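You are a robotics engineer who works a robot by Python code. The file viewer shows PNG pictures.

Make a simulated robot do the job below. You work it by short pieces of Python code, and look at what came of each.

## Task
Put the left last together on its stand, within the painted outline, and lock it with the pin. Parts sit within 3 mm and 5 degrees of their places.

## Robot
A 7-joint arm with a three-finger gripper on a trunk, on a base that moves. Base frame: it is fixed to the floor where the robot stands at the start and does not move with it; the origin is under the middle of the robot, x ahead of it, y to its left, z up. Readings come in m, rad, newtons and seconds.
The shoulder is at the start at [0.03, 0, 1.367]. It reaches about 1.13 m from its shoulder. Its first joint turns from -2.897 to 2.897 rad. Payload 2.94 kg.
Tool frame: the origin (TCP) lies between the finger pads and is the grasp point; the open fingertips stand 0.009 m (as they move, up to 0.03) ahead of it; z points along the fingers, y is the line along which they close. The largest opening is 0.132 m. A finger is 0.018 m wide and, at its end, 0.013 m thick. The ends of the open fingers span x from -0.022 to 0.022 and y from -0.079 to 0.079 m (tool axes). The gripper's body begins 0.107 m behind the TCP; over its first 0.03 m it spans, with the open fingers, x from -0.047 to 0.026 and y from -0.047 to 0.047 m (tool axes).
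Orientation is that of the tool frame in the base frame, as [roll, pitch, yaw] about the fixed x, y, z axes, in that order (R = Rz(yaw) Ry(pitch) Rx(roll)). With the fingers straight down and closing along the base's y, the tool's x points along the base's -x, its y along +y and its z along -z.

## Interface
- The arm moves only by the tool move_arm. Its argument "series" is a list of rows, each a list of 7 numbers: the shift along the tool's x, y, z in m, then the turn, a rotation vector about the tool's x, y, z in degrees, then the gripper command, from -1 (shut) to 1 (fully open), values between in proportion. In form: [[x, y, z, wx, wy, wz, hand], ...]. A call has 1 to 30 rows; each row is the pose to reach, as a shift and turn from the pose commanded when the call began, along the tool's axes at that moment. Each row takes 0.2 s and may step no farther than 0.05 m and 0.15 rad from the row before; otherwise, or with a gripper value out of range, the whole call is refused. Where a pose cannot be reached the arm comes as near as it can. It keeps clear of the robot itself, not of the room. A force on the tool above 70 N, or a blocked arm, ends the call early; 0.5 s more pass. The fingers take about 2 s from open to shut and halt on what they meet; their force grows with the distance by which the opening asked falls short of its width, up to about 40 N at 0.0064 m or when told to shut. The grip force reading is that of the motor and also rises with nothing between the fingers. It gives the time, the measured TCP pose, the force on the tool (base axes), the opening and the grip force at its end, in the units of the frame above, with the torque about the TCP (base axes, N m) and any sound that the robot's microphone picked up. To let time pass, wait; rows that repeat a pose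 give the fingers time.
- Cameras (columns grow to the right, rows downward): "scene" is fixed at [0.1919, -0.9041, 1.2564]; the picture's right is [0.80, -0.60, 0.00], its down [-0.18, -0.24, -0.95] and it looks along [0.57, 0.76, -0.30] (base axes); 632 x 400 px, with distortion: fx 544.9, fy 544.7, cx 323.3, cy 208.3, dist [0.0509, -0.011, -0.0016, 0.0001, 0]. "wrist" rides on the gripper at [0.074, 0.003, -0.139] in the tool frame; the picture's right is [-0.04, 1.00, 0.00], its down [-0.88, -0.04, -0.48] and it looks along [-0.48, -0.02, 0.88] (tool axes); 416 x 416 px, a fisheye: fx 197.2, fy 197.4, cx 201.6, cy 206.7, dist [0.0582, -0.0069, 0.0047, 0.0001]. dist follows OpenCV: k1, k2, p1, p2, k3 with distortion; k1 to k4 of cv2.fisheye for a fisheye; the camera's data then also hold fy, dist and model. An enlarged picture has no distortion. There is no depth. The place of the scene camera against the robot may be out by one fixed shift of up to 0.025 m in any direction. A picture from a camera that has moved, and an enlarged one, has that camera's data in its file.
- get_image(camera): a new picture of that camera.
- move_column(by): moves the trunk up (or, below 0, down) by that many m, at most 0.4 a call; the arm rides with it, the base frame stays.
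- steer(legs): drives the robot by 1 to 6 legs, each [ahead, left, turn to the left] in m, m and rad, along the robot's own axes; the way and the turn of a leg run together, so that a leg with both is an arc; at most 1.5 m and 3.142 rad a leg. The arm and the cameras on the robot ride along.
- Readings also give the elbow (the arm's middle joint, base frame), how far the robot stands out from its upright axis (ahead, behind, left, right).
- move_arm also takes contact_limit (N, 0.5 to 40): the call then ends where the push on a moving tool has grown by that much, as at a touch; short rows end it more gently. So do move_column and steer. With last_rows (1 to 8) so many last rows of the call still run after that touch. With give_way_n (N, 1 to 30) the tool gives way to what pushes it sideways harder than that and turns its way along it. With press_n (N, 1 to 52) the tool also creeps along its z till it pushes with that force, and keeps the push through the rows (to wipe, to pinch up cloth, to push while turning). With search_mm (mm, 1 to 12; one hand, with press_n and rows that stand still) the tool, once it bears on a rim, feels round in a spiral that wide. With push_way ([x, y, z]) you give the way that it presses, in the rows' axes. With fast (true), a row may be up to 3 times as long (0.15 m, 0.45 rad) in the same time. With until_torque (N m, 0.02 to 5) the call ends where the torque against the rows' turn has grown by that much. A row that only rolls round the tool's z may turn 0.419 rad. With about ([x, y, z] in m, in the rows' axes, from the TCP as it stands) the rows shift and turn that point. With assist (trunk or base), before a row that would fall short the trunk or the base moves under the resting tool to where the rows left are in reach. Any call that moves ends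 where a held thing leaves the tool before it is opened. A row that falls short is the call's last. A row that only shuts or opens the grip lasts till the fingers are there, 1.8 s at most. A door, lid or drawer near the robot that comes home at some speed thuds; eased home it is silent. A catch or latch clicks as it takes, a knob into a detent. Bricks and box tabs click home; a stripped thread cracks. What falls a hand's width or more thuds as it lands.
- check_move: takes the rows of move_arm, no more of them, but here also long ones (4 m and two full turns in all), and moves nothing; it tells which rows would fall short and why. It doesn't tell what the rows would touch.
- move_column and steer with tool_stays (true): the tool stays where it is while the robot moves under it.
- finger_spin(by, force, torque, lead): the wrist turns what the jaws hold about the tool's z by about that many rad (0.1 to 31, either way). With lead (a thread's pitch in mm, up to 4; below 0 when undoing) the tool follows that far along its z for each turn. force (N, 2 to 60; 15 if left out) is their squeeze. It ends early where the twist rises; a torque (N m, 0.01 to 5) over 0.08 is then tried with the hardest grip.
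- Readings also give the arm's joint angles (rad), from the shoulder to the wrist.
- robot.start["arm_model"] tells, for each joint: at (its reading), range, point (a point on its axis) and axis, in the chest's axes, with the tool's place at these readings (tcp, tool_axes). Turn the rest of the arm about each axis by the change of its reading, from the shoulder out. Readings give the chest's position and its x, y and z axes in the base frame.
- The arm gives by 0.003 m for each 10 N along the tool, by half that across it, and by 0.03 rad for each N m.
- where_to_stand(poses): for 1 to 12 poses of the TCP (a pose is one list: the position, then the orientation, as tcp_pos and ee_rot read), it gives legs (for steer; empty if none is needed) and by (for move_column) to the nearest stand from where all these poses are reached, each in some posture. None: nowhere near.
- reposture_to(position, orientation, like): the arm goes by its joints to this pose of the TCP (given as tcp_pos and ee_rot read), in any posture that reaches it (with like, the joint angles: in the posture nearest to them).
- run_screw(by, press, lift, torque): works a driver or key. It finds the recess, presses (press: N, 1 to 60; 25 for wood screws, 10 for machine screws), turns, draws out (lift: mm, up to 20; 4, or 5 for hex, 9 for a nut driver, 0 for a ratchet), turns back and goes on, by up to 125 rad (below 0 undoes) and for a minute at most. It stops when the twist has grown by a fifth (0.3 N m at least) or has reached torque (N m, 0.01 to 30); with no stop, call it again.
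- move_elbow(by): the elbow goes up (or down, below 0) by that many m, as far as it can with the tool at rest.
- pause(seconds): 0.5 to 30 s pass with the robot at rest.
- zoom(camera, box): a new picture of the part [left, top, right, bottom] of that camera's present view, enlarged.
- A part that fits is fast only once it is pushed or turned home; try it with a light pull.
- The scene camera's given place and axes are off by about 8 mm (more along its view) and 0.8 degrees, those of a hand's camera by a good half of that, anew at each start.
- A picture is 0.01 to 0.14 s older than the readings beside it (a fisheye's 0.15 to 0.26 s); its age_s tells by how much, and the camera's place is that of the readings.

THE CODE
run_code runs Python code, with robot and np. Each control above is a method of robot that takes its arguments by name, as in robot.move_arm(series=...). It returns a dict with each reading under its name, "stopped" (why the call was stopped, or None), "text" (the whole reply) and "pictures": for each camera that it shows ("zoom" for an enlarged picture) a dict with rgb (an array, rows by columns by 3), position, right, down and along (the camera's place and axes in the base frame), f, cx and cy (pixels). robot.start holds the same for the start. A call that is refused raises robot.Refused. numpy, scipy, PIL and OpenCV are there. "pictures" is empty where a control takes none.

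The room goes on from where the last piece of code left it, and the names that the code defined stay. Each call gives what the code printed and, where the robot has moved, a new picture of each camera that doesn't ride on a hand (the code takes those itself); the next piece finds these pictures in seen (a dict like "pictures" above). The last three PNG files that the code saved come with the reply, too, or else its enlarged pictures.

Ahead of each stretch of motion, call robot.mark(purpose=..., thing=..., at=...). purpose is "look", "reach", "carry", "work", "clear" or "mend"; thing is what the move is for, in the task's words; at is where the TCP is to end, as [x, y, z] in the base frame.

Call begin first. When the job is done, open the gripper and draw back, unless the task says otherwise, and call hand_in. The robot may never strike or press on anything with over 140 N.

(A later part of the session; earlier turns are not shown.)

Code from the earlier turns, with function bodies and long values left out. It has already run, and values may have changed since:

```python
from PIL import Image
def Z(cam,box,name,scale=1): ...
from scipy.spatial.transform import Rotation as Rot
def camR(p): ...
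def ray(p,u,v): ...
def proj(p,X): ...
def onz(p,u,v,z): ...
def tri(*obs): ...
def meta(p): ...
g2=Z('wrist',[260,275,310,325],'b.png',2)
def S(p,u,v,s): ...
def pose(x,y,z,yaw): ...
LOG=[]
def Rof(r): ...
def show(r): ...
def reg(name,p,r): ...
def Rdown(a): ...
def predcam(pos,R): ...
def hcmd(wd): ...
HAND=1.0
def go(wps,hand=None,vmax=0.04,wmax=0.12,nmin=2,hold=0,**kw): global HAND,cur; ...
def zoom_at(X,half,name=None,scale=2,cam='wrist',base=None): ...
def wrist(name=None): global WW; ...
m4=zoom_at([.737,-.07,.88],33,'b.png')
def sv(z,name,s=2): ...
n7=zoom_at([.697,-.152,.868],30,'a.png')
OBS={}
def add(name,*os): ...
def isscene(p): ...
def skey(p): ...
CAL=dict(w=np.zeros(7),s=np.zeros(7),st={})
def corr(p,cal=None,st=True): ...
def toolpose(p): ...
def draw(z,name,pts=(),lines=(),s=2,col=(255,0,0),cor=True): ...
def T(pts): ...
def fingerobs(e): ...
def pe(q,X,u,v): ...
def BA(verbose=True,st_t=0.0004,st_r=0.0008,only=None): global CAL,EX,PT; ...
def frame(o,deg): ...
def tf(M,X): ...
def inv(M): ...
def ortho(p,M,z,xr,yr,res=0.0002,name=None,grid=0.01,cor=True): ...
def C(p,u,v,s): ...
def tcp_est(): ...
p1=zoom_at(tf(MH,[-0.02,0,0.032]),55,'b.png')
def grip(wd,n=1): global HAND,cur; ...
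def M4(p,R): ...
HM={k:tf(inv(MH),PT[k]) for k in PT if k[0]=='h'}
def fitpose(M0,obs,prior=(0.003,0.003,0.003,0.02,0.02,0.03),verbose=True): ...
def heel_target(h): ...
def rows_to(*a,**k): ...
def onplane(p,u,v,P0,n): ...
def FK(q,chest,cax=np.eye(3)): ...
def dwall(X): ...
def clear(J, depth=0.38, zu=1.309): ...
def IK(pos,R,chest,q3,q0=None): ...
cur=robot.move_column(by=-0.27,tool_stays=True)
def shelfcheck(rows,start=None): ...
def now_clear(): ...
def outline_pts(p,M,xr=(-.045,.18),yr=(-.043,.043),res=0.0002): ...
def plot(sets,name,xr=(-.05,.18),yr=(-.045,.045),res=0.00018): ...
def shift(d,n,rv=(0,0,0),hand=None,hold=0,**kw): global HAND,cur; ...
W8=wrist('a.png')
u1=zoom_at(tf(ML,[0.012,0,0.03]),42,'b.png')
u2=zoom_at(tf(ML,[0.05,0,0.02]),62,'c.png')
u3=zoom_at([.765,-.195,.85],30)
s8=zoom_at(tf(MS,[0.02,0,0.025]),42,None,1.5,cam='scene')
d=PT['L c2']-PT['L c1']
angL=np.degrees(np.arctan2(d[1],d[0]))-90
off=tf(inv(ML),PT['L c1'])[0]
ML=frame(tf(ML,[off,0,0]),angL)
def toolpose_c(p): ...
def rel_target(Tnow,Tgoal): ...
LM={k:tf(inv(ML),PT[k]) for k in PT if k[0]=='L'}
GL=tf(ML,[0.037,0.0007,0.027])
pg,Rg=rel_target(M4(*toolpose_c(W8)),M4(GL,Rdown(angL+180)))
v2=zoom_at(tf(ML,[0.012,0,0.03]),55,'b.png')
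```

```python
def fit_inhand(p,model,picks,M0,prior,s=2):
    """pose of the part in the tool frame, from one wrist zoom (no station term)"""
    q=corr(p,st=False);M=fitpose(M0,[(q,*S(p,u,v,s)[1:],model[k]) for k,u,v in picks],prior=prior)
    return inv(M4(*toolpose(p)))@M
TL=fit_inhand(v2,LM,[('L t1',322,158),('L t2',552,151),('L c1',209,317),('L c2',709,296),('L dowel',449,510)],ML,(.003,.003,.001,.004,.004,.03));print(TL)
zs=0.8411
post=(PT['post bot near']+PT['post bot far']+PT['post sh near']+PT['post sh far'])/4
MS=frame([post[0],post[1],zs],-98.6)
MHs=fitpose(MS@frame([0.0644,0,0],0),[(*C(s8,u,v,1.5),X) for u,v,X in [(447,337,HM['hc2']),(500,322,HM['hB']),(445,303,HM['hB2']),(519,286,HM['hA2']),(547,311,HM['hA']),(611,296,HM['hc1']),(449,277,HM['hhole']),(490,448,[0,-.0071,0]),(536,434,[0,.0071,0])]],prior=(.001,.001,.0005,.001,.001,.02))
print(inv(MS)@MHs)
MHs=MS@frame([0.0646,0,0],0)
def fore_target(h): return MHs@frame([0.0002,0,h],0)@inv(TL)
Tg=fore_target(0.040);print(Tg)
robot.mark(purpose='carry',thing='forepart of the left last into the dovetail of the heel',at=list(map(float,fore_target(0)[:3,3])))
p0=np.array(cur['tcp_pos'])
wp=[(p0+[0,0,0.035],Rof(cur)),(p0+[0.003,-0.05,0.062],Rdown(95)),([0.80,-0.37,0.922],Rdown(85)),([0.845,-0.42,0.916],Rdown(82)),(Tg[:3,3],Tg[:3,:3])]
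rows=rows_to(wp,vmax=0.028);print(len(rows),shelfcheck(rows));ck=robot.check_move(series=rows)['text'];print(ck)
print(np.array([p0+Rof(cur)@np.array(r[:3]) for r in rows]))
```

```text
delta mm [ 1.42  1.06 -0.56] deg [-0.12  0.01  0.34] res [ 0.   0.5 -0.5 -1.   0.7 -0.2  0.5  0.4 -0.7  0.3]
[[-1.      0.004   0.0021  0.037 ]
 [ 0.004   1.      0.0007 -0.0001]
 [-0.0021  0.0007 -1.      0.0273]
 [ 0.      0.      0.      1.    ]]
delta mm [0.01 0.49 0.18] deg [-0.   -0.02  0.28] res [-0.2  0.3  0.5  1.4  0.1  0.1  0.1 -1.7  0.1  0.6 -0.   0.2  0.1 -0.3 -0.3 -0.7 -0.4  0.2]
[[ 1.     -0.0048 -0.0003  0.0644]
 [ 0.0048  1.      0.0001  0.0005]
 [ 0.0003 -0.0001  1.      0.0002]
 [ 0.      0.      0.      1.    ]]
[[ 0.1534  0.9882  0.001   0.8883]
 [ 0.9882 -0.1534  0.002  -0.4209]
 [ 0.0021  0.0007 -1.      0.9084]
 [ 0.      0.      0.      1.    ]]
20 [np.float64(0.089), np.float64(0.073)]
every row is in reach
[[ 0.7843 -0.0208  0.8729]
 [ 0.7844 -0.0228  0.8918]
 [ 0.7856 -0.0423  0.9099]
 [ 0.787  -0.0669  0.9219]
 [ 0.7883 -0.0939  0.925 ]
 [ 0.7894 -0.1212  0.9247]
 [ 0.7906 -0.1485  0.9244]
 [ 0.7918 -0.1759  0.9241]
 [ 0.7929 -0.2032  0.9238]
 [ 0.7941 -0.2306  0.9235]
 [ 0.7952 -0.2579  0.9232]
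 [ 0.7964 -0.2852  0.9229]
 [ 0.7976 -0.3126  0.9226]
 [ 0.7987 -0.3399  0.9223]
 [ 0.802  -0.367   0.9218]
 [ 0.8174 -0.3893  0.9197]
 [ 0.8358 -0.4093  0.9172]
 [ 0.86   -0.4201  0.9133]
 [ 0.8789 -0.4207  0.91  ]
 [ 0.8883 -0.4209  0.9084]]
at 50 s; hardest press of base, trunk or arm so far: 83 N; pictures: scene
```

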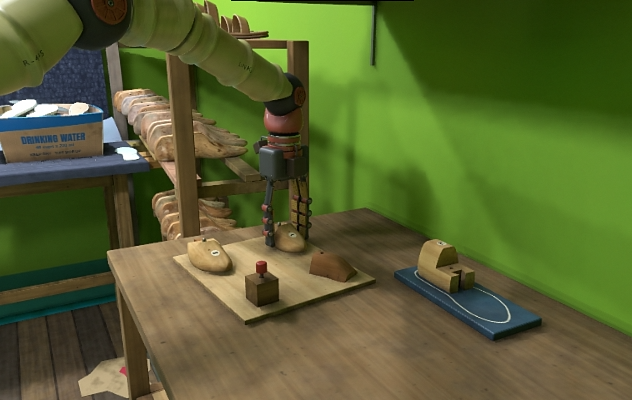

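```python
go(wp,vmax=0.028);now_clear()
W11=wrist('a.png');R11=cur
x1=zoom_at(tf(MHs,[-0.005,0,0.055]),50,'b.png')
s11=zoom_at(tf(MHs,[0.01,0,0.04]),42,'c.png',1.5,cam='scene')
```

```text
t 55.5 stop None 
 pos [0.8882, -0.422, 0.9054] rot [3.141, -0.003, 1.419] F [0.0, -0.1, -0.8] T [-0.04, -0.01, 0.01] w 0.0652 g 39.7 
 q [0.222, 0.812, 0.201, 0.742, 0.003, 1.379, 1.499]
shelf clearance of axis 0.106 chest z 0.9756
at 56 s; hardest press of base, trunk or arm so far: 83 N; pictures: scene, a.png, b.png, c.png
```

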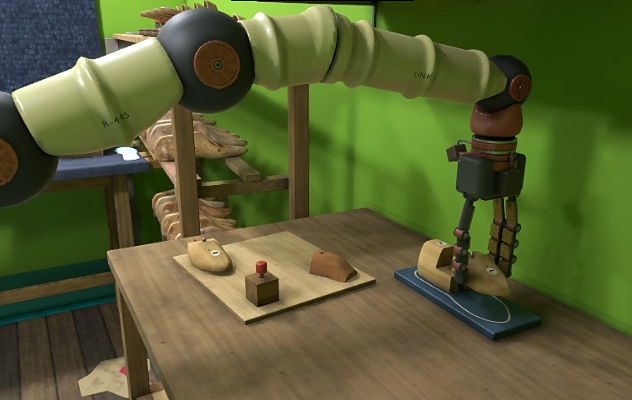

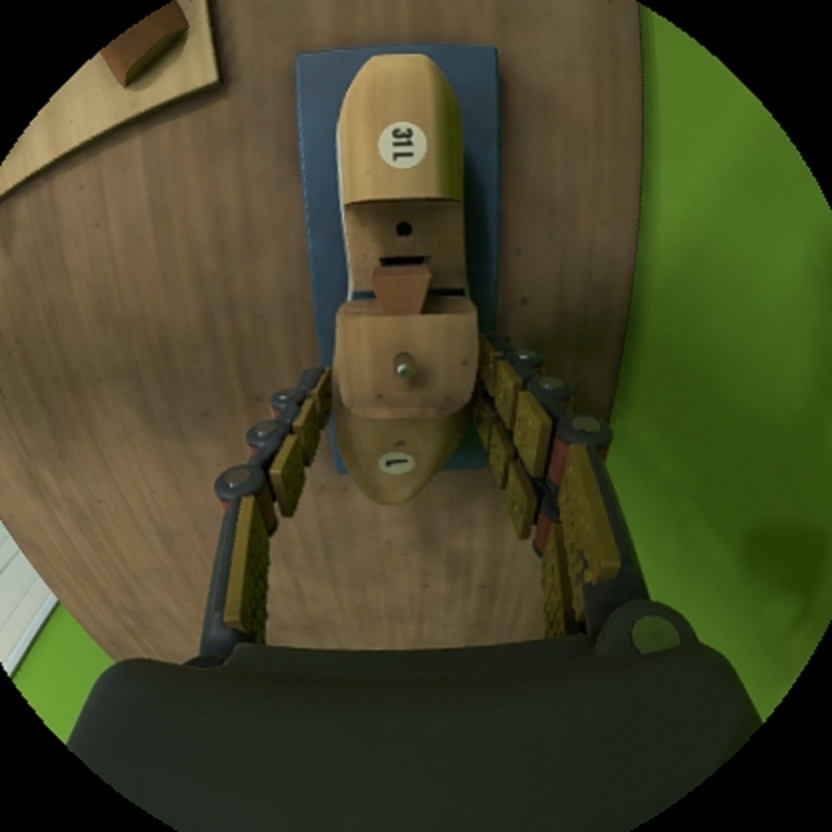

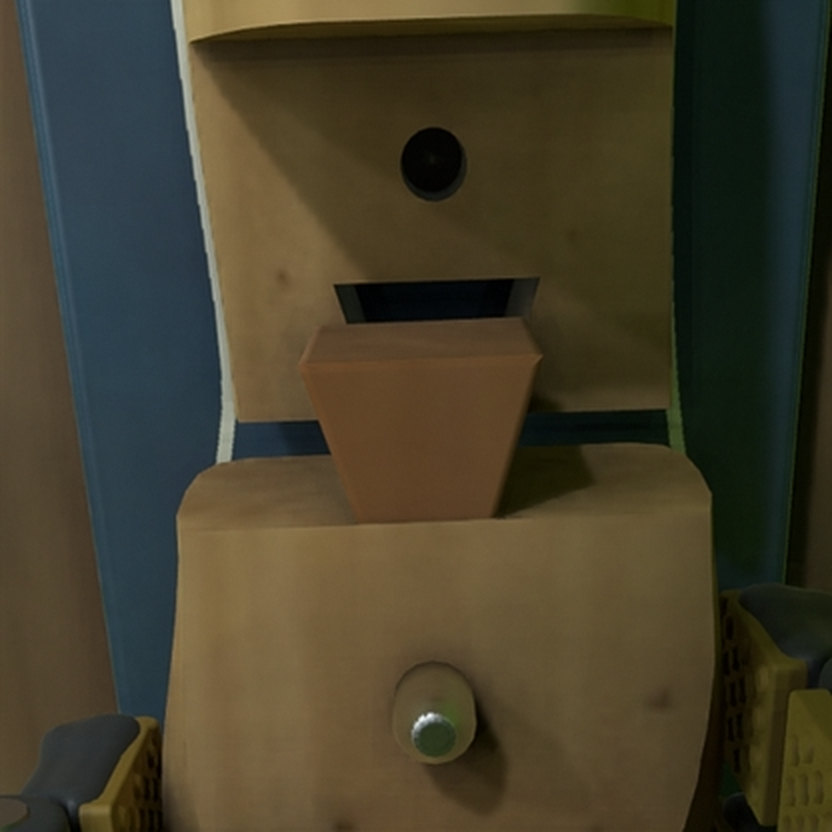

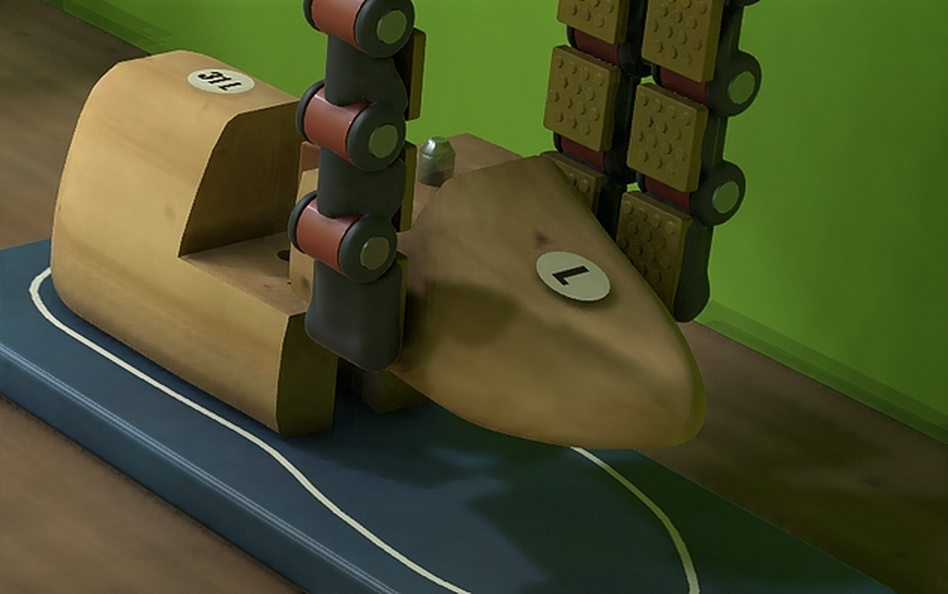

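```python
# clean models: rays of the near views cut with the flat ledges
zl=np.mean([PT[k][2] for k in ['hc1','hA','hA2','hB','hB2','hc2','hhole']])
MH=frame([*((PT['hA']+PT['hB'])/2)[:2],zl-0.032],66.0)
for k in ['hc1','hA','hA2','hB','hB2','hc2','hhole','hstep','hstep2']:
    Xs=[tf(inv(MH),onz(corr(p),u,v,zl)) for p,u,v in OBS[k] if p is p1 or p is n7];HM[k]=np.mean(Xs,0);print(k,np.array(Xs)[:,:2].ravel()*1000)
HM['heel label']=tf(inv(MH),PT['heel label'])
def align(p,hp,lp,Tpart,model,s=2,zprior=.002):
    q=corr(p,st=False);Tt=M4(*toolpose(p))
    Mh=fitpose(MHs,[(q,*S(p,u,v,s)[1:],HM[k]) for k,u,v in hp],prior=(.004,.004,zprior,.002,.002,.03))
    Ml=fitpose(Tt@Tpart,[(q,*S(p,u,v,s)[1:],model[k]) for k,u,v in lp],prior=(.002,.002,.001,.01,.01,.03))
    D=inv(Mh)@Ml;print('part in heel frame mm',D[:3,3]*1000,'deg',np.degrees(Rot.from_matrix(D[:3,:3]).as_rotvec()))
    return Mh,Ml,Tt
Mh,Ml,Tt=align(x1,[('hB2',333,284),('hA2',541,277),('hc2',237,422),('hc1',669,408),('hhole',433.5,164)],[('L t1',300,364),('L t2',543,357),('L c1',177,532),('L c2',711,514),('L dowel',434,736)],TL,LM)
for nm,u,v,X in [('tlow1',320,326,[-.0143,-.011,.005]),('tlow2',521,317,[-.0143,.011,.005])]:
    print(nm,pe(corr(x1,st=False),tf(Ml,X),*S(x1,u,v,2)[1:]), tf(inv(Mh),tf(Ml,X))*1000)
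print('scene dowel/label',pe(corr(s11),tf(Ml,LM['L dowel']),*S(s11,437,141,1.5)[1:]),pe(corr(s11),tf(Ml,LM['L label']),*S(s11,573,276,1.5)[1:]),pe(corr(s11),tf(Mh,HM['hc2']),*S(s11,289,316,1.5)[1:]))
```

```text
hc1 [-0.0057 27.2414  0.003  26.5997]
hA [0.0184 6.9858 0.0595 6.8734]
hA2 [-14.3847  11.4786 -14.4747  11.582 ]
hB [-0.0658 -7.019   0.0425 -6.9136]
hB2 [-14.3769 -11.3225 -14.4586 -11.2389]
hc2 [ -0.0624 -23.591    0.0296 -23.1963]
hhole [-26.0297   0.2042 -26.0181   0.1268]
hstep [-38.0379  24.9873 -38.1205  25.0347]
hstep2 [-38.5916 -24.9131 -38.2684 -24.8333]
delta mm [-1.25  0.92 -0.84] deg [-0.01  0.   -0.31] res [ 0.3  0.  -1.1  0.3 -0.2 -0.4  1.  -0.1  0.1  0.2]
delta mm [ 0.08 -0.38  0.24] deg [-0.63 -0.16 -0.45] res [-0.   0.2  0.  -0.8  1.4 -0.3 -0.3 -0.4 -1.   1.3]
part in heel frame mm [ 3.0431 -1.9701 37.6692] deg [-0.5466 -0.0963  0.0727]
tlow1 [-2.7168  0.8531] [-11.2515 -12.9401  42.7499]
tlow2 [0.75   1.8258] [-11.2792   9.0589  42.54  ]
scene dowel/label [ 1.5181 -0.7576] [-0.7739  0.1268] [-1.4688  0.5279]
at 56 s; hardest press of base, trunk or arm so far: 83 N; pictures: none, as the robot has not moved
```

```python
shift(MHs[:3,:3]@np.array([-0.00285,0.00178,-0.0035]),2,hold=1)
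W12=wrist()
x2=zoom_at(tf(MHs,[-0.008,0,0.05]),42,'b.png')
```

```text
t 56.3 stop None 
 pos [0.8897, -0.4195, 0.9032] rot [3.141, -0.003, 1.419] F [-0.2, -0.5, -0.9] T [-0.01, 0.0, -0.02] w 0.0652 g 40.0 
 q [0.218, 0.82, 0.199, 0.735, 0.003, 1.379, 1.503]
at 56 s; hardest press of base, trunk or arm so far: 83 N; pictures: scene, b.png
```

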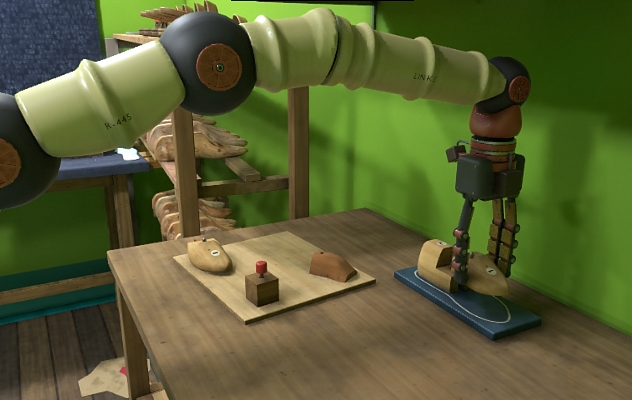

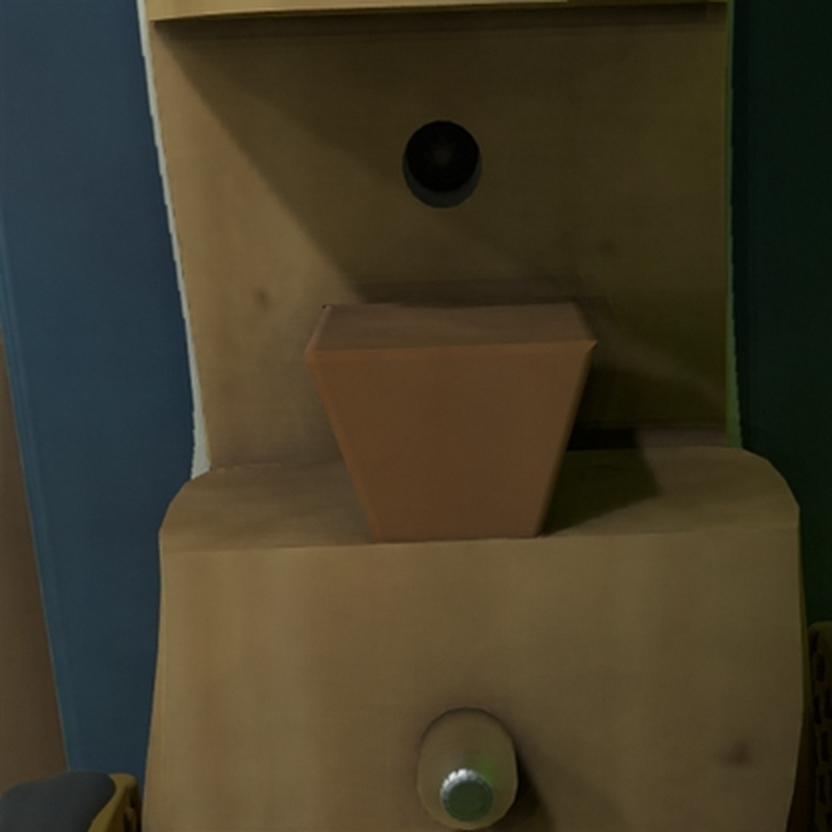

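```python
q=corr(x1,st=False)
for k,u,v in [('k1',282,276),('k2',571,237),('sl',190,42),('sr',674,28),('hole2',433.5,164)]:
    HM[k]=tf(inv(Mh),onplane(q,*S(x1,u,v,2)[1:],tf(Mh,[0,0,.032]),Mh[:3,2]));print(k,HM[k]*1000)
LM['tl1']=np.array([-.0143,-.0108,.005]);LM['tl2']=np.array([-.0143,.0108,.005])
TL=inv(Tt)@Ml
Mh,Ml,Tt=align(x2,[('hole2',442,164),('k1',260,296),('k2',607,247),('sl',151,21),('sr',729,3)],[('L t1',305,351),('L t2',597,342),('L c1',161,554),('L c2',799,528),('L dowel',467,798),('tl1',328,306),('tl2',573,299)],TL,LM)
```

```text
k1 [-15.4249 -16.9474  32.    ]
k2 [-18.4557  15.0388  32.    ]
sl [-38.1145 -24.7575  32.    ]
sr [-37.9513  25.3536  32.    ]
hole2 [-26.0674   0.1487  32.    ]
delta mm [ 0.09  0.94 -2.7 ] deg [-0.   -0.01 -0.26] res [-0.  -0.3  1.   0.   0.   1.1 -0.5 -0.4 -0.4 -0.4]
delta mm [-0.15  0.21  0.18] deg [0.34 0.11 0.29] res [ 0.4  0.5  0.1 -1.1  1.  -0.7 -0.   0.2 -0.9  1.  -0.3  0.7 -0.5 -0.5]
part in heel frame mm [-1.105   0.5201 35.9405] deg [-0.243  -0.031   0.2636]
at 56 s; hardest press of base, trunk or arm so far: 83 N; pictures: none, as the robot has not moved
```

```python
shift(MHs[:3,:3]@np.array([0.0014,-0.0004,-0.0008]),1,hold=1)
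W13=wrist()
x3=zoom_at(tf(MHs,[-0.008,0,0.05]),42,'b.png')
```

```text
t 56.8 stop None 
 pos [0.8907, -0.4204, 0.9025] rot [3.141, -0.003, 1.419] F [-0.7, 0.3, -0.5] T [0.0, -0.03, 0.0] w 0.0652 g 39.9 
 q [0.22, 0.822, 0.199, 0.733, 0.005, 1.379, 1.501]
at 57 s; hardest press of base, trunk or arm so far: 83 N; pictures: scene, b.png
```

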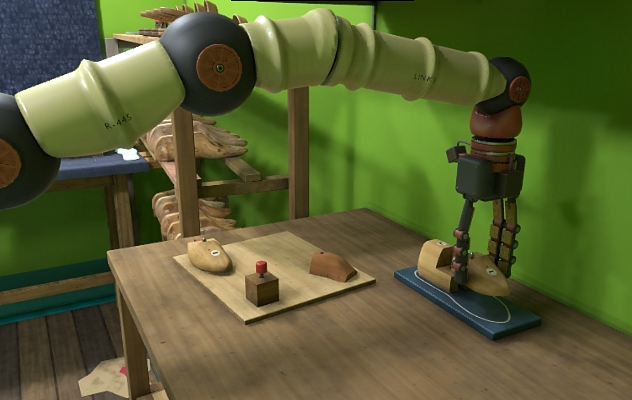

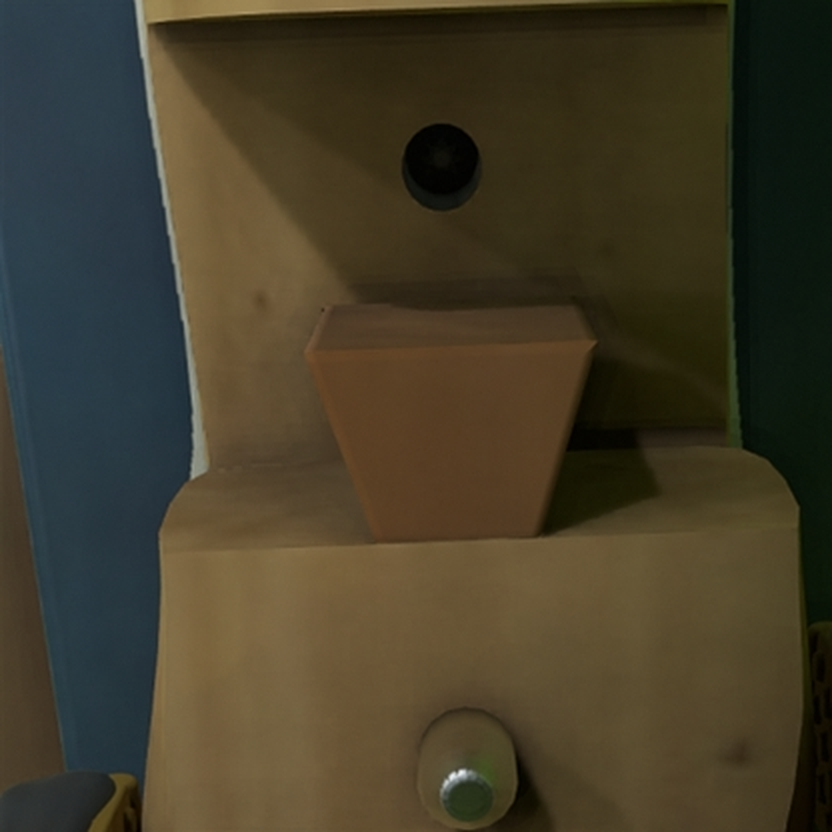

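```python
import time
time.sleep(1.0)
W13=wrist()
x4=zoom_at(tf(MHs,[-0.008,0,0.05]),42,'b.png')
print(meta(x2));print(meta(x3));print(meta(x4))
print(np.abs(x4['rgb'].astype(float)-x3['rgb']).mean())
```

```text
{'position': array([ 0.9046, -0.3472,  1.0411]), 'right': array([ 0.9811, -0.1934,  0.0013]), 'down': array([-0.171 , -0.8642,  0.4732]), 'along': array([-0.0905, -0.4644, -0.881 ]), 'f': 875.7, 'cx': 230.7, 'cy': 490.1, 'age_s': 0.192}
{'position': array([ 0.9039, -0.3476,  1.0417]), 'right': array([ 0.9811, -0.1934,  0.0005]), 'down': array([-0.1706, -0.8642,  0.4733]), 'along': array([-0.0911, -0.4645, -0.8809]), 'f': 875.7, 'cx': 230.7, 'cy': 490.1, 'age_s': 0.191}
{'position': array([ 0.9039, -0.3476,  1.0417]), 'right': array([ 0.9811, -0.1934,  0.0005]), 'down': array([-0.1706, -0.8642,  0.4733]), 'along': array([-0.0911, -0.4645, -0.8809]), 'f': 875.7, 'cx': 230.7, 'cy': 490.1, 'age_s': 0.191}
1.4671955898668638
at 57 s; hardest press of base, trunk or arm so far: 83 N; pictures: b.png
```

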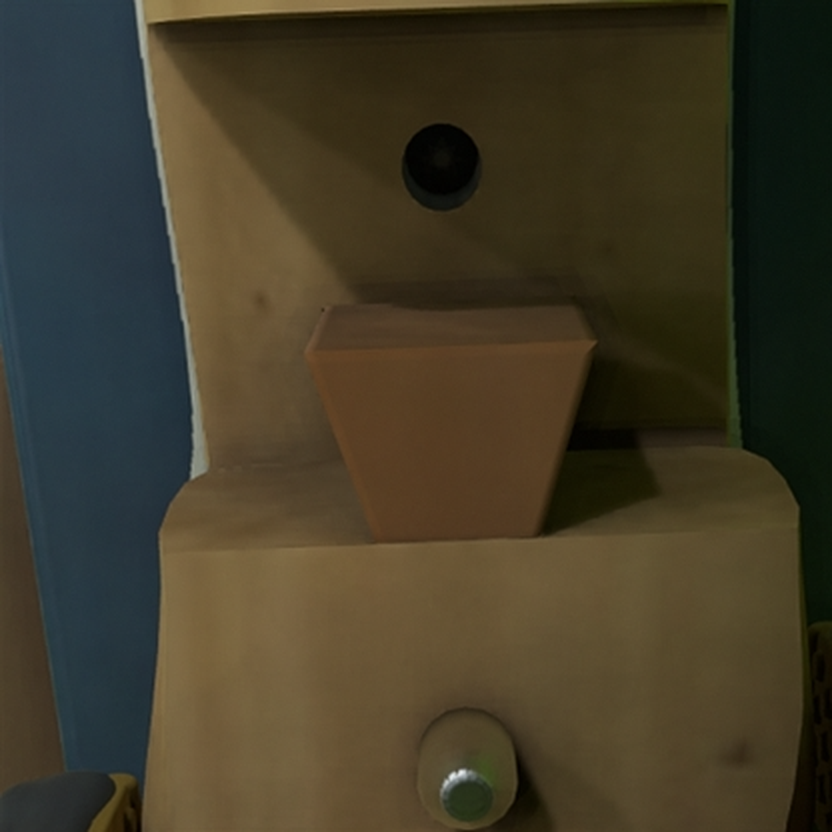

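```python
def rest(s=0.5):
    global cur
    cur=robot.pause(seconds=s);show(cur);return cur
rest()
W13=wrist()
x4=zoom_at(tf(MHs,[-0.008,0,0.05]),42,'b.png');print(meta(x4))
```

```text
t 57.3 stop None 
 pos [0.8907, -0.4204, 0.9025] rot [3.141, -0.003, 1.419] F [0.1, 0.2, -1.0] T [0.0, 0.0, 0.05] w 0.0652 g 39.7 
 q [0.22, 0.822, 0.199, 0.735, 0.005, 1.379, 1.501]
{'position': array([ 0.9039, -0.3476,  1.0416]), 'right': array([ 0.9811, -0.1935,  0.0006]), 'down': array([-0.1706, -0.8642,  0.4734]), 'along': array([-0.0911, -0.4646, -0.8808]), 'f': 875.7, 'cx': 230.7, 'cy': 490.1, 'age_s': 0.2}
at 57 s; hardest press of base, trunk or arm so far: 83 N; pictures: scene, b.png
```

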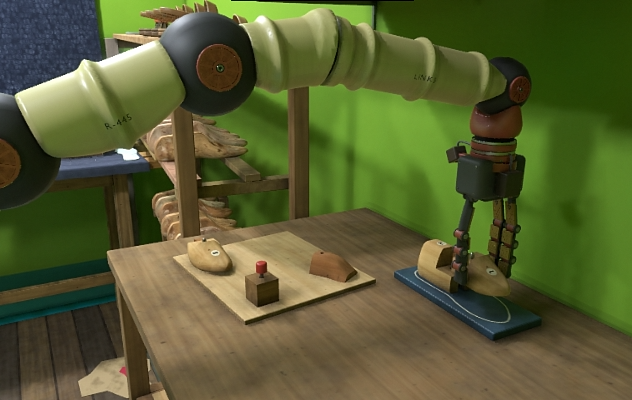

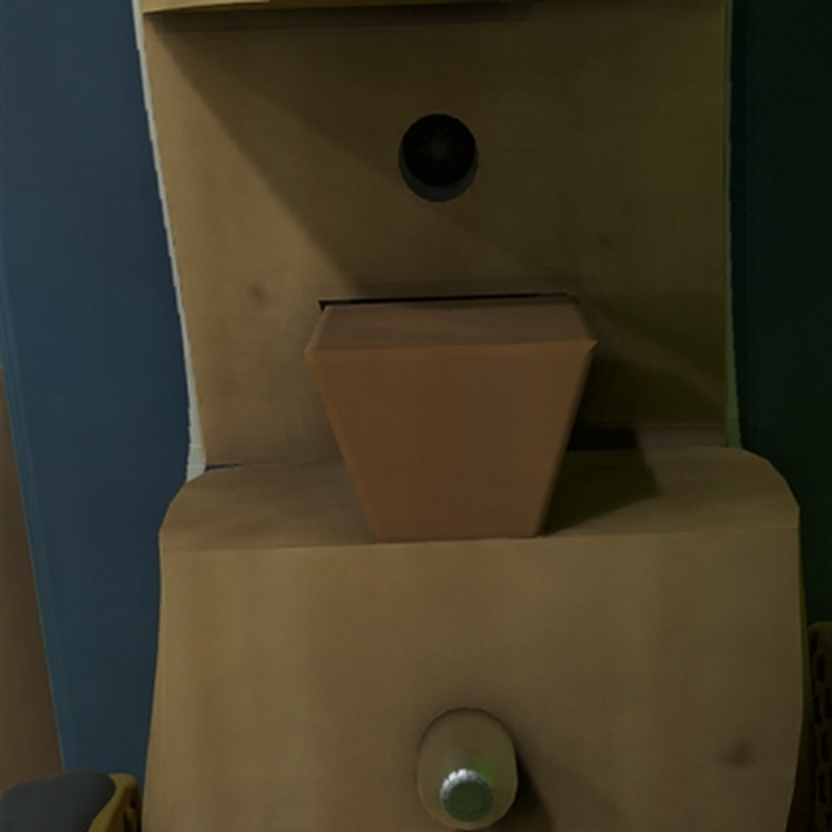

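```python
Mh,Ml,Tt=align(x4,[('hole2',438.5,157),('k1',257,291),('hB2',318,301),('hA2',568,293),('hc2',206,465),('sl',147,14)],[('L t1',305,351),('L t2',597,342),('L c1',161,554),('L c2',799,528),('L dowel',467,798),('tl1',327,306),('tl2',573,298)],TL,LM)
q=corr(x4,st=False)
print('camera in heel frame',tf(inv(Mh),q['position']))
for u,v in [(225,468),(330,461),(600,450),(720,447)]:
    print(tf(inv(Mh),onplane(q,*S(x4,u,v,2)[1:],Ml[:3,3],Ml[:3,2]))*1000)
```

```text
delta mm [ 0.13 -0.04 -1.35] deg [ 0.01 -0.01 -0.26] res [ 0.3  0.5  0.6  0.3  1.1  0.  -0.5 -0.1 -0.5 -0.4 -1.  -0.3]
delta mm [-0.21  0.17  0.2 ] deg [0.27 0.19 0.3 ] res [ 0.3  0.5  0.1 -1.1  0.9 -0.7 -0.   0.1 -0.8  1.  -0.   0.5 -0.6 -0.3]
part in heel frame mm [-0.6599  0.7146 35.1204] deg [-0.3514  0.0425  0.2671]
camera in heel frame [-0.0352  0.0014  0.2043]
[ -0.2657 -21.0832  35.2539]
[ -0.5858 -11.109   35.1929]
[-0.7603 14.4409 35.0363]
[-0.6634 25.7864 34.9666]
at 57 s; hardest press of base, trunk or arm so far: 83 N; pictures: none, as the robot has not moved
```

```python
def insert(lat,down,n,rv=(0,0,0),first=0.0,**kw):
    global cur
    R0=Rof(cur);rvt=list(map(float,R0.T@np.array(rv,float)))
    rows=[[*map(float,R0.T@(np.array(lat)+[0,0,-first])),*rvt,HAND]]
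    rows+=[[*map(float,R0.T@(np.array(lat)+[0,0,-first-(down-first)*(i+1)/n])),*rvt,HAND] for i in range(n)]
    cur=robot.move_arm(series=rows,**kw);LOG.append(cur['text']);show(cur);return cur
insert(MHs[:3,:3]@np.array([0.0010,-0.0008,0]),0.038,10,rv=(0,0,-0.25),contact_limit=8)
print(cur['text'])
W14=wrist()
x5=zoom_at(tf(MHs,[-0.003,0,0.032]),55,'b.png')
s12=zoom_at(tf(MHs,[0.02,0,0.025]),42,'c.png',1.5,cam='scene')
```

```text
t 59.5 stop stopped in row 9: the force on the tool changed by as much as was asked; the commanded pose now lies on the row's line, as far along as the tool got 
 pos [0.8911, -0.4217, 0.8857] rot [3.133, -0.005, 1.407] F [0.4, -1.1, 0.4] T [-0.03, -0.05, 0.0] w 0.0652 g 40.0 
 q [0.222, 0.815, 0.22, 0.757, 0.007, 1.335, 1.511]
time_s: 59.5
tcp_pos: [0.8911, -0.4217, 0.8857]
ee_rot: [3.133, -0.005, 1.407]
contact_force: [0.4, -1.1, 0.4]
ft_torque: [-0.03, -0.05, 0.0]
width: 0.0652
grip_force: 40.0
joint angles: [0.222, 0.815, 0.22, 0.757, 0.007, 1.335, 1.511]
elbow: [0.4757, -0.3322, 1.2105]
joints allow a turn about the tool's z of: [1.396, -4.363]
trunk travel left (down, up): [-0.041, 0.499]
robot x, y, heading: [0.0842, -0.2473, -0.006]
stands out: [0.864, 0.284, 0.27, 0.27]
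chest position: [0.0874, -0.2491, 0.9756]
chest axes: [[1.0, 0.0, -0.0066], [0.0, 1.0, 0.0006], [0.0066, -0.0006, 1.0]]
hardest press of base, trunk or arm so far: 83 N
stops so far: 1
stopped in row 9: the force on the tool changed by as much as was asked; the commanded pose now lies on the row's line, as far along as the tool got
at 60 s; hardest press of base, trunk or arm so far: 83 N; pictures: scene, b.png, c.png
```

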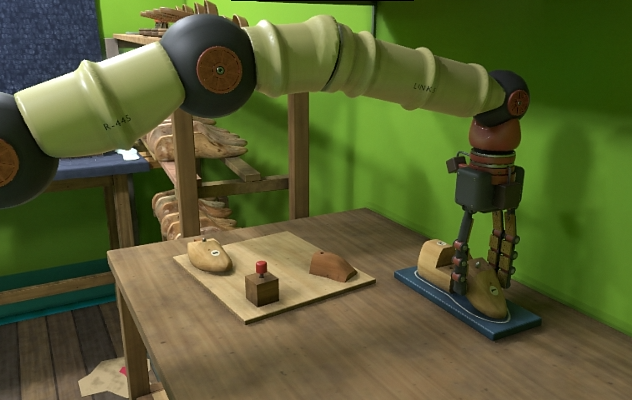

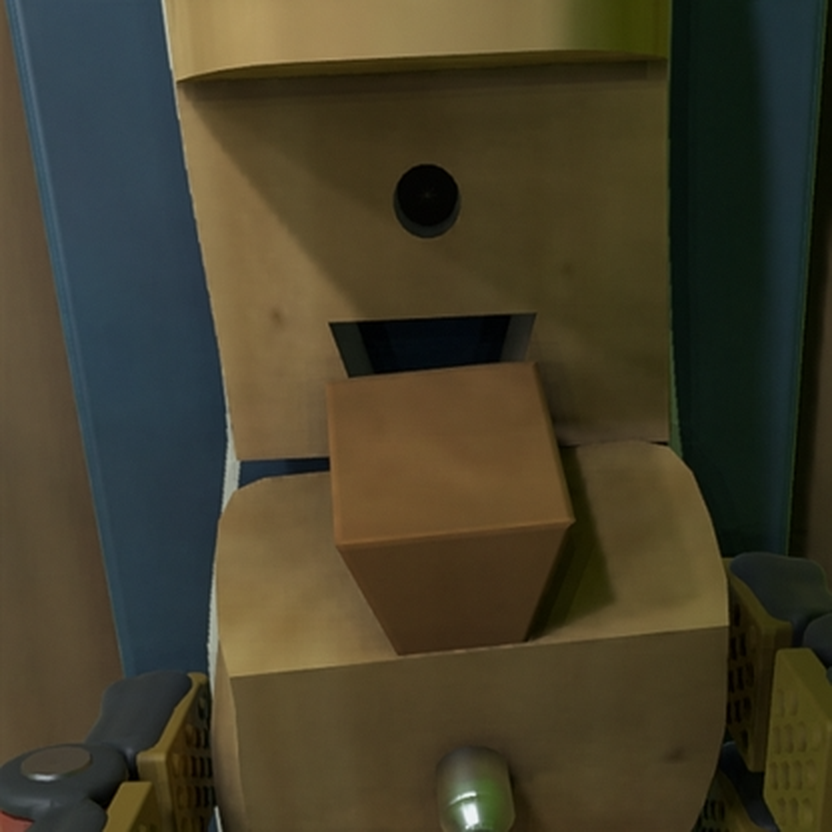

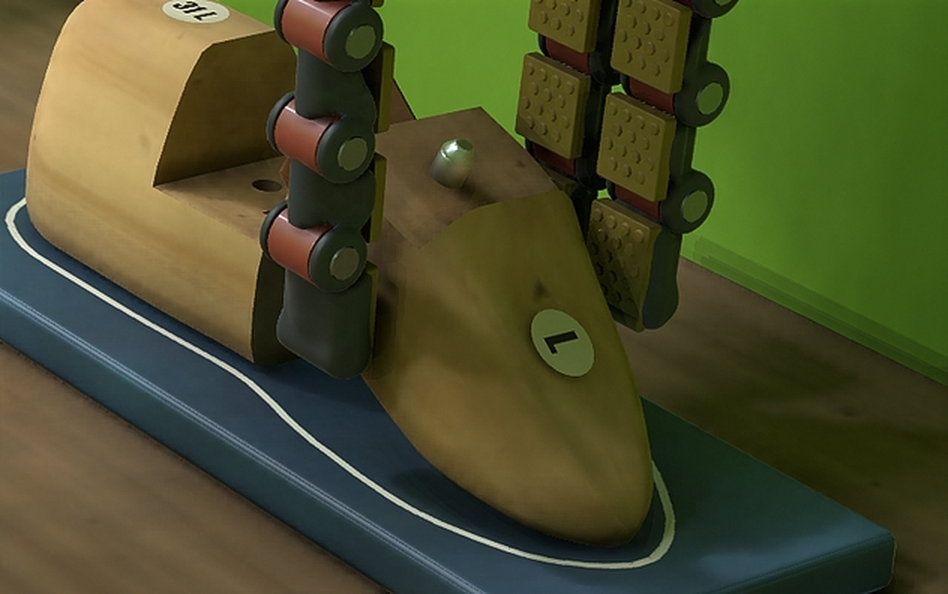

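```python
x6=zoom_at(tf(MHs,[-0.003,0,0.04]),28)
def bright(z,name,s=2,g=0.6,crop=None):
    a=z['rgb'].astype(float)/255
    if crop: a=a[crop[1]:crop[3],crop[0]:crop[2]]
    a=(a-a.min())/(np.percentile(a,99.5)-a.min());im=Image.fromarray((np.clip(a,0,1)**g*255).astype(np.uint8));im.resize((int(im.width*s),int(im.height*s)),Image.BICUBIC).save(name)
bright(x6,'a.png')
bright(g2,'b.png',8,crop=(230,115,320,220))
bright(m4,'c.png',8,crop=(300,140,400,240))
Ml0=MHs@M4([0.002,0,0.033],Rot.from_euler('y',22,degrees=True).as_matrix())
q=corr(x5,st=False)
Mh=fitpose(MHs,[(q,*S(x5,u,v,2)[1:],HM[k]) for k,u,v in [('hole2',427,201),('hB2',329,322),('hA2',537,313),('hc2',238,461),('hc1',668,441),('sl',177,82)]],prior=(.004,.004,.002,.002,.002,.03))
ob=[(q,*S(x5,u,v,2)[1:],LM[k]) for k,u,v in [('L t1',335,546),('L t2',574,522),('L c1',232,677),('L c2',727,625),('L dowel',471,815)]]+[(*C(s12,u,v,1.5),LM[k]) for k,u,v in [('L dowel',461,145),('L label',562,342),('L c2',480,107)]]
Ml=fitpose(Ml0,ob,prior=(.01,.01,.01,.1,.2,.1))
D=inv(Mh)@Ml;print('part in heel frame mm',D[:3,3]*1000,'deg',Rot.from_matrix(D[:3,:3]).as_euler('xyz',degrees=True))
print('heel vs stand',(inv(MS)@Mh)[:3])
for u,v in [(328,380),(535,363)]: print(tf(inv(Ml),onplane(q,*S(x5,u,v,2)[1:],tf(Ml,[-.0143,0,0]),Ml[:3,0]))*1000)
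```

```text
delta mm [-0.14  0.16 -1.99] deg [-0.01  0.01 -0.33] res [ 0.1  0.2  0.2  0.4 -0.7  0.  -1.3 -0.6  1.2 -0.5  0.4  0.3]
delta mm [-2.34  0.39 -1.1 ] deg [-2.57  1.93  1.45] res [-1.4 -2.8 -0.6 -3.1 -2.1 -2.2  2.4 -1.7  3.4 11.8  0.6  2.2 -1.5  3.8 -0.5 -0.5]
part in heel frame mm [-0.4455  0.2193 34.8509] deg [-1.9656 23.9433  1.8752]
heel vs stand [[ 1.      0.0058  0.0001  0.0645]
 [-0.0058  1.      0.0001  0.0002]
 [-0.0001 -0.0001  1.     -0.002 ]]
[-14.3    -10.8323   5.8181]
[-14.3     10.3721   6.4819]
at 60 s; hardest press of base, trunk or arm so far: 83 N; pictures: a.png, b.png, c.png
```

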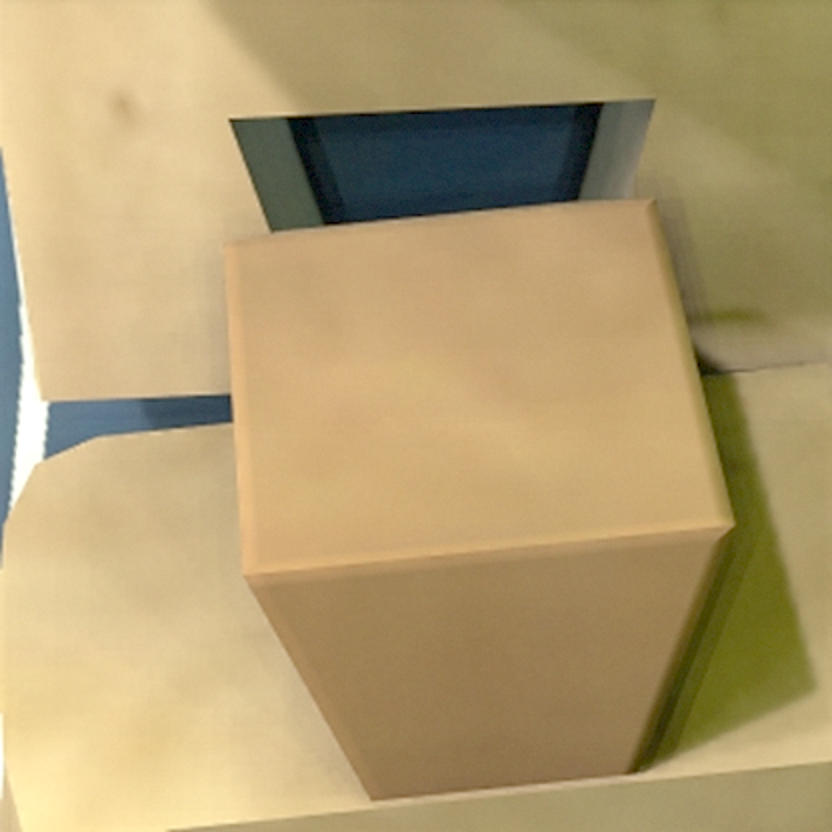

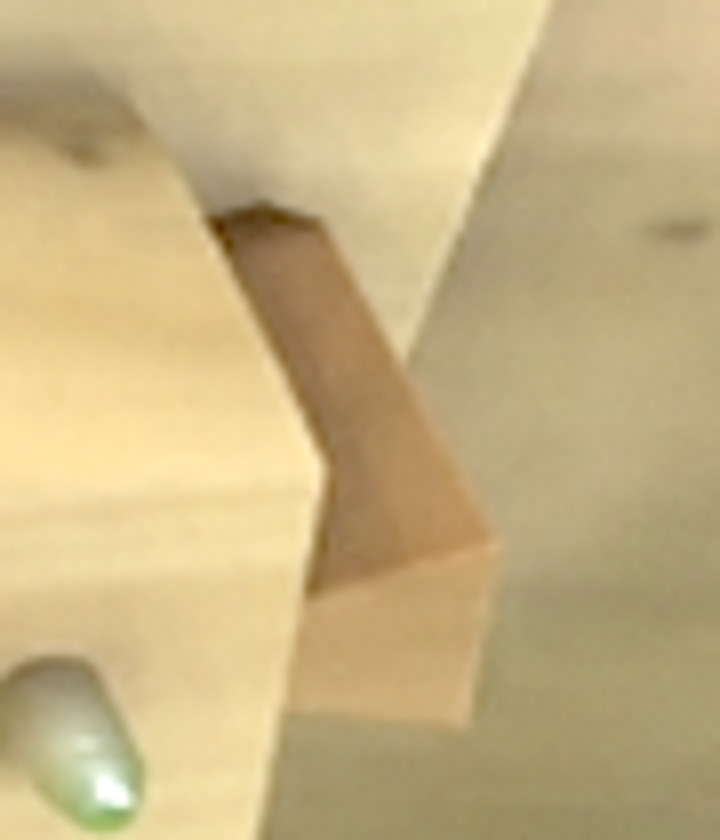

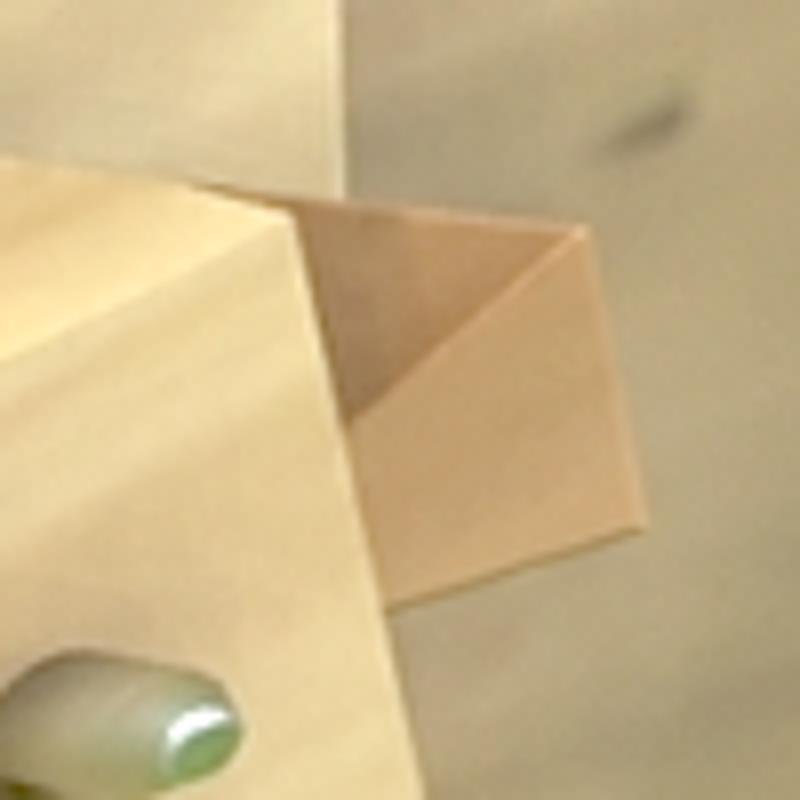

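```python
def path_rows(pts,rv=(0,0,0),hand=None):
    R0=Rof(cur);h=HAND if hand is None else hand
    return [[*map(float,R0.T@(MHs[:3,:3]@np.array(p,float)/1000)),*map(float,R0.T@np.array(rv,float)),h] for p in pts]
def run(rows,**kw):
    global cur,HAND
    cur=robot.move_arm(series=rows,**kw);HAND=rows[-1][6];LOG.append(cur['text']);show(cur);return cur
robot.mark(purpose='mend',thing='forepart, tilted in the grip: level it on the stand',at=list(map(float,fore_target(0)[:3,3]+MHs[:3,0]*0.017)))
run(path_rows([(1,0,2),(6,0,3),(11,0,2.5),(15,0,0),(17,0,-4),(17,0,-8),(17,0,-12),(17,0,-15),(17,0,-18),(17,0,-20),(17,0,-21)]),contact_limit=16)
rest()
W15=wrist()
x7=zoom_at(tf(MHs,[0.005,0,0.032]),62,'b.png')
s13=zoom_at(tf(MHs,[0.04,0,0.02]),42,'c.png',1.5,cam='scene')
```

```text
t 62.0 stop None 
 pos [0.8869, -0.436, 0.8685] rot [3.14, -0.002, 1.409] F [1.8, 1.6, 7.2] T [-0.08, 0.2, -0.04] w 0.0648 g 40.3 
 q [0.241, 0.831, 0.227, 0.756, 0.003, 1.319, 1.492]
t 62.5 stop None 
 pos [0.8869, -0.4361, 0.8684] rot [3.141, -0.004, 1.407] F [1.8, 2.3, 6.5] T [-0.08, 0.16, -0.04] w 0.0648 g 40.0 
 q [0.241, 0.833, 0.227, 0.756, 0.005, 1.319, 1.492]
at 62 s; hardest press of base, trunk or arm so far: 83 N; pictures: scene, b.png, c.png
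```

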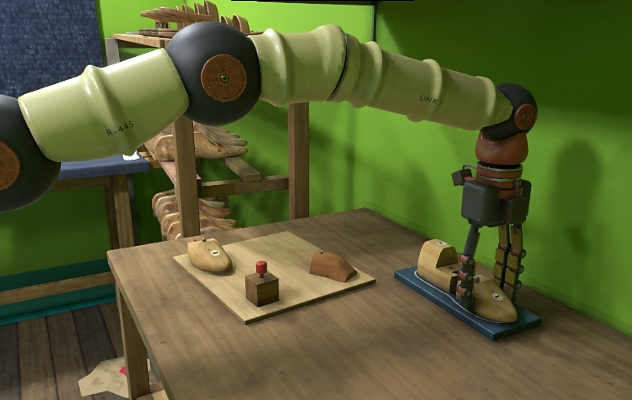

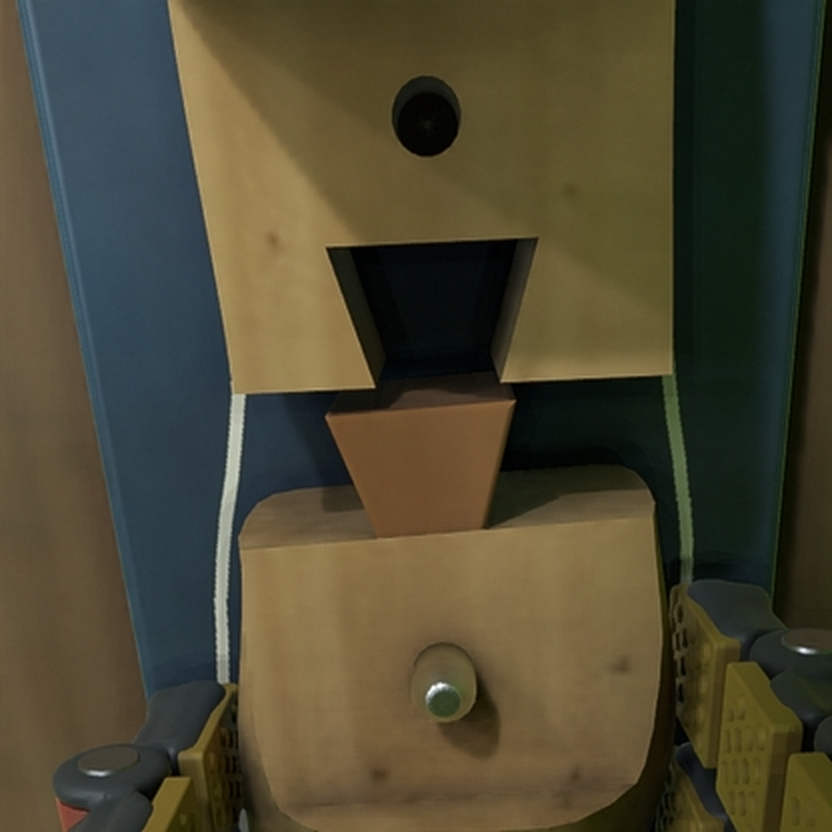

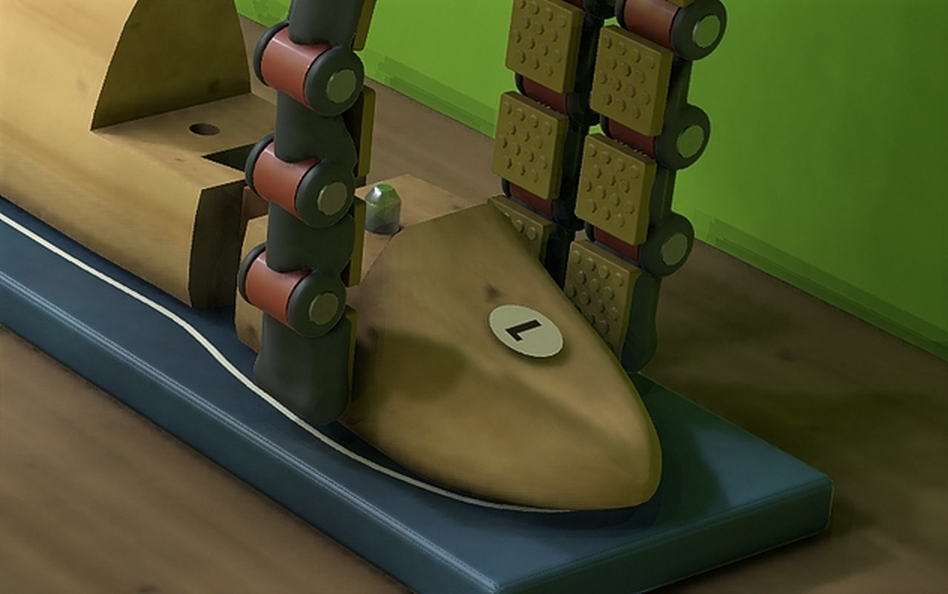

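```python
q=corr(x7,st=False)
Mh=fitpose(MHs,[(q,*S(x7,u,v,2)[1:],HM[k]) for k,u,v in [('hole2',426,116),('hB2',326,247),('hA2',538,237),('hc2',232,394),('hc1',672,375),('hB',375,388),('hA',501,383)]],prior=(.004,.004,.002,.002,.002,.03))
ob=[(q,*S(x7,u,v,2)[1:],LM[k]) for k,u,v in [('L t1',326,415),('L t2',516,400),('L c1',243,549),('L c2',654,515),('L dowel',443,701)]]
LM['b1']=np.array([0,0,0.])
Ml=fitpose(Mh@frame([0.017,0,0],2),ob,prior=(.01,.01,.002,.02,.05,.1))
D=inv(Mh)@Ml;print('part in heel frame mm',D[:3,3]*1000,'deg',Rot.from_matrix(D[:3,:3]).as_euler('xyz',degrees=True))
for u,v in [(290,490),(352,485),(505,472),(600,465)]:
    print('sole edge',tf(inv(Ml),onplane(q,*S(x7,u,v,2)[1:],Ml[:3,3],Ml[:3,2]))*1000)
for k,u,v in [('L dowel',384,187),('L label',526,331),('L c2',410,174)]: print(k,pe(corr(s13),tf(MHs@D,LM[k]),*S(s13,u,v,1.5)[1:]))
for k,u,v in [('hc2',202,190),('hhole',205,129),('hB2',201,155)]: print(k,pe(corr(s13),tf(MHs,HM[k]),*S(s13,u,v,1.5)[1:]))
print((inv(M4(*toolpose(x7)))@Ml)[:3])
```

```text
delta mm [-0.77  0.14 -0.58] deg [-0.01 -0.   -0.37] res [ 0.3  0.1  0.1  0.4 -0.1  0.4 -0.2 -0.1  1.1 -0.3  0.3 -0.3 -1.6 -0.2]
delta mm [-0.74 -1.18 -0.39] deg [0.28 1.16 0.32] res [ 0.6  0.4 -0.1 -0.5 -0.4 -0.  -0.1  0.  -0.1  0.1]
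part in heel frame mm [16.2998 -1.2048 -0.3902] deg [0.2867 1.1606 2.3257]
sole edge [  0.6711 -21.2929   0.    ]
sole edge [  0.6992 -12.1594   0.    ]
sole edge [ 0.6739 10.2318  0.    ]
sole edge [ 0.8105 24.0171  0.    ]
L dowel [1.26   3.3262]
L label [0.7468 5.2182]
L c2 [-0.7756  1.7562]
hc2 [-0.3805  0.3447]
hhole [-0.0929  0.7694]
hB2 [-0.4713  1.5463]
[[-0.9987  0.0479 -0.0189  0.0375]
 [ 0.048   0.9988 -0.0034 -0.0017]
 [ 0.0187 -0.0043 -0.9998  0.0277]]
at 62 s; hardest press of base, trunk or arm so far: 83 N; pictures: none, as the robot has not moved
```

```python
h=hcmd(0.074)
run(path_rows([(0,0,1.5),(0,0,1.5)],hand=h)+path_rows([(0,0,1.8)],rv=(0,0,-1.5),hand=h)+path_rows([(0,0,1.8)],rv=(0,0,-2.9),hand=h))
grip(0.050)
rest()
W16=wrist()
x8=zoom_at(tf(MHs,[0.005,0,0.032]),62,'b.png')
s14=zoom_at(tf(MHs,[0.04,0,0.02]),42,'c.png',1.5,cam='scene')
```

```text
t 63.8 stop None 
 pos [0.8863, -0.4381, 0.8655] rot [3.141, -0.007, 1.359] F [-0.9, 0.2, 0.5] T [0.01, 0.02, 0.03] w 0.074 g 0.0 
 q [0.243, 0.829, 0.23, 0.761, 0.007, 1.312, 1.538]
t 64.9 stop None 
 pos [0.8867, -0.438, 0.8649] rot [-3.14, -0.007, 1.359] F [-0.1, -0.2, 0.7] T [0.0, 0.03, 0.02] w 0.0643 g 39.8 
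 q [0.244, 0.833, 0.229, 0.757, 0.009, 1.318, 1.536]
t 65.4 stop None 
 pos [0.8867, -0.438, 0.8649] rot [-3.14, -0.007, 1.359] F [0.6, -0.4, 0.6] T [-0.01, 0.01, 0.0] w 0.0643 g 40.1 
 q [0.244, 0.833, 0.229, 0.757, 0.009, 1.318, 1.536]
at 65 s; hardest press of base, trunk or arm so far: 83 N; pictures: scene, b.png, c.png
```

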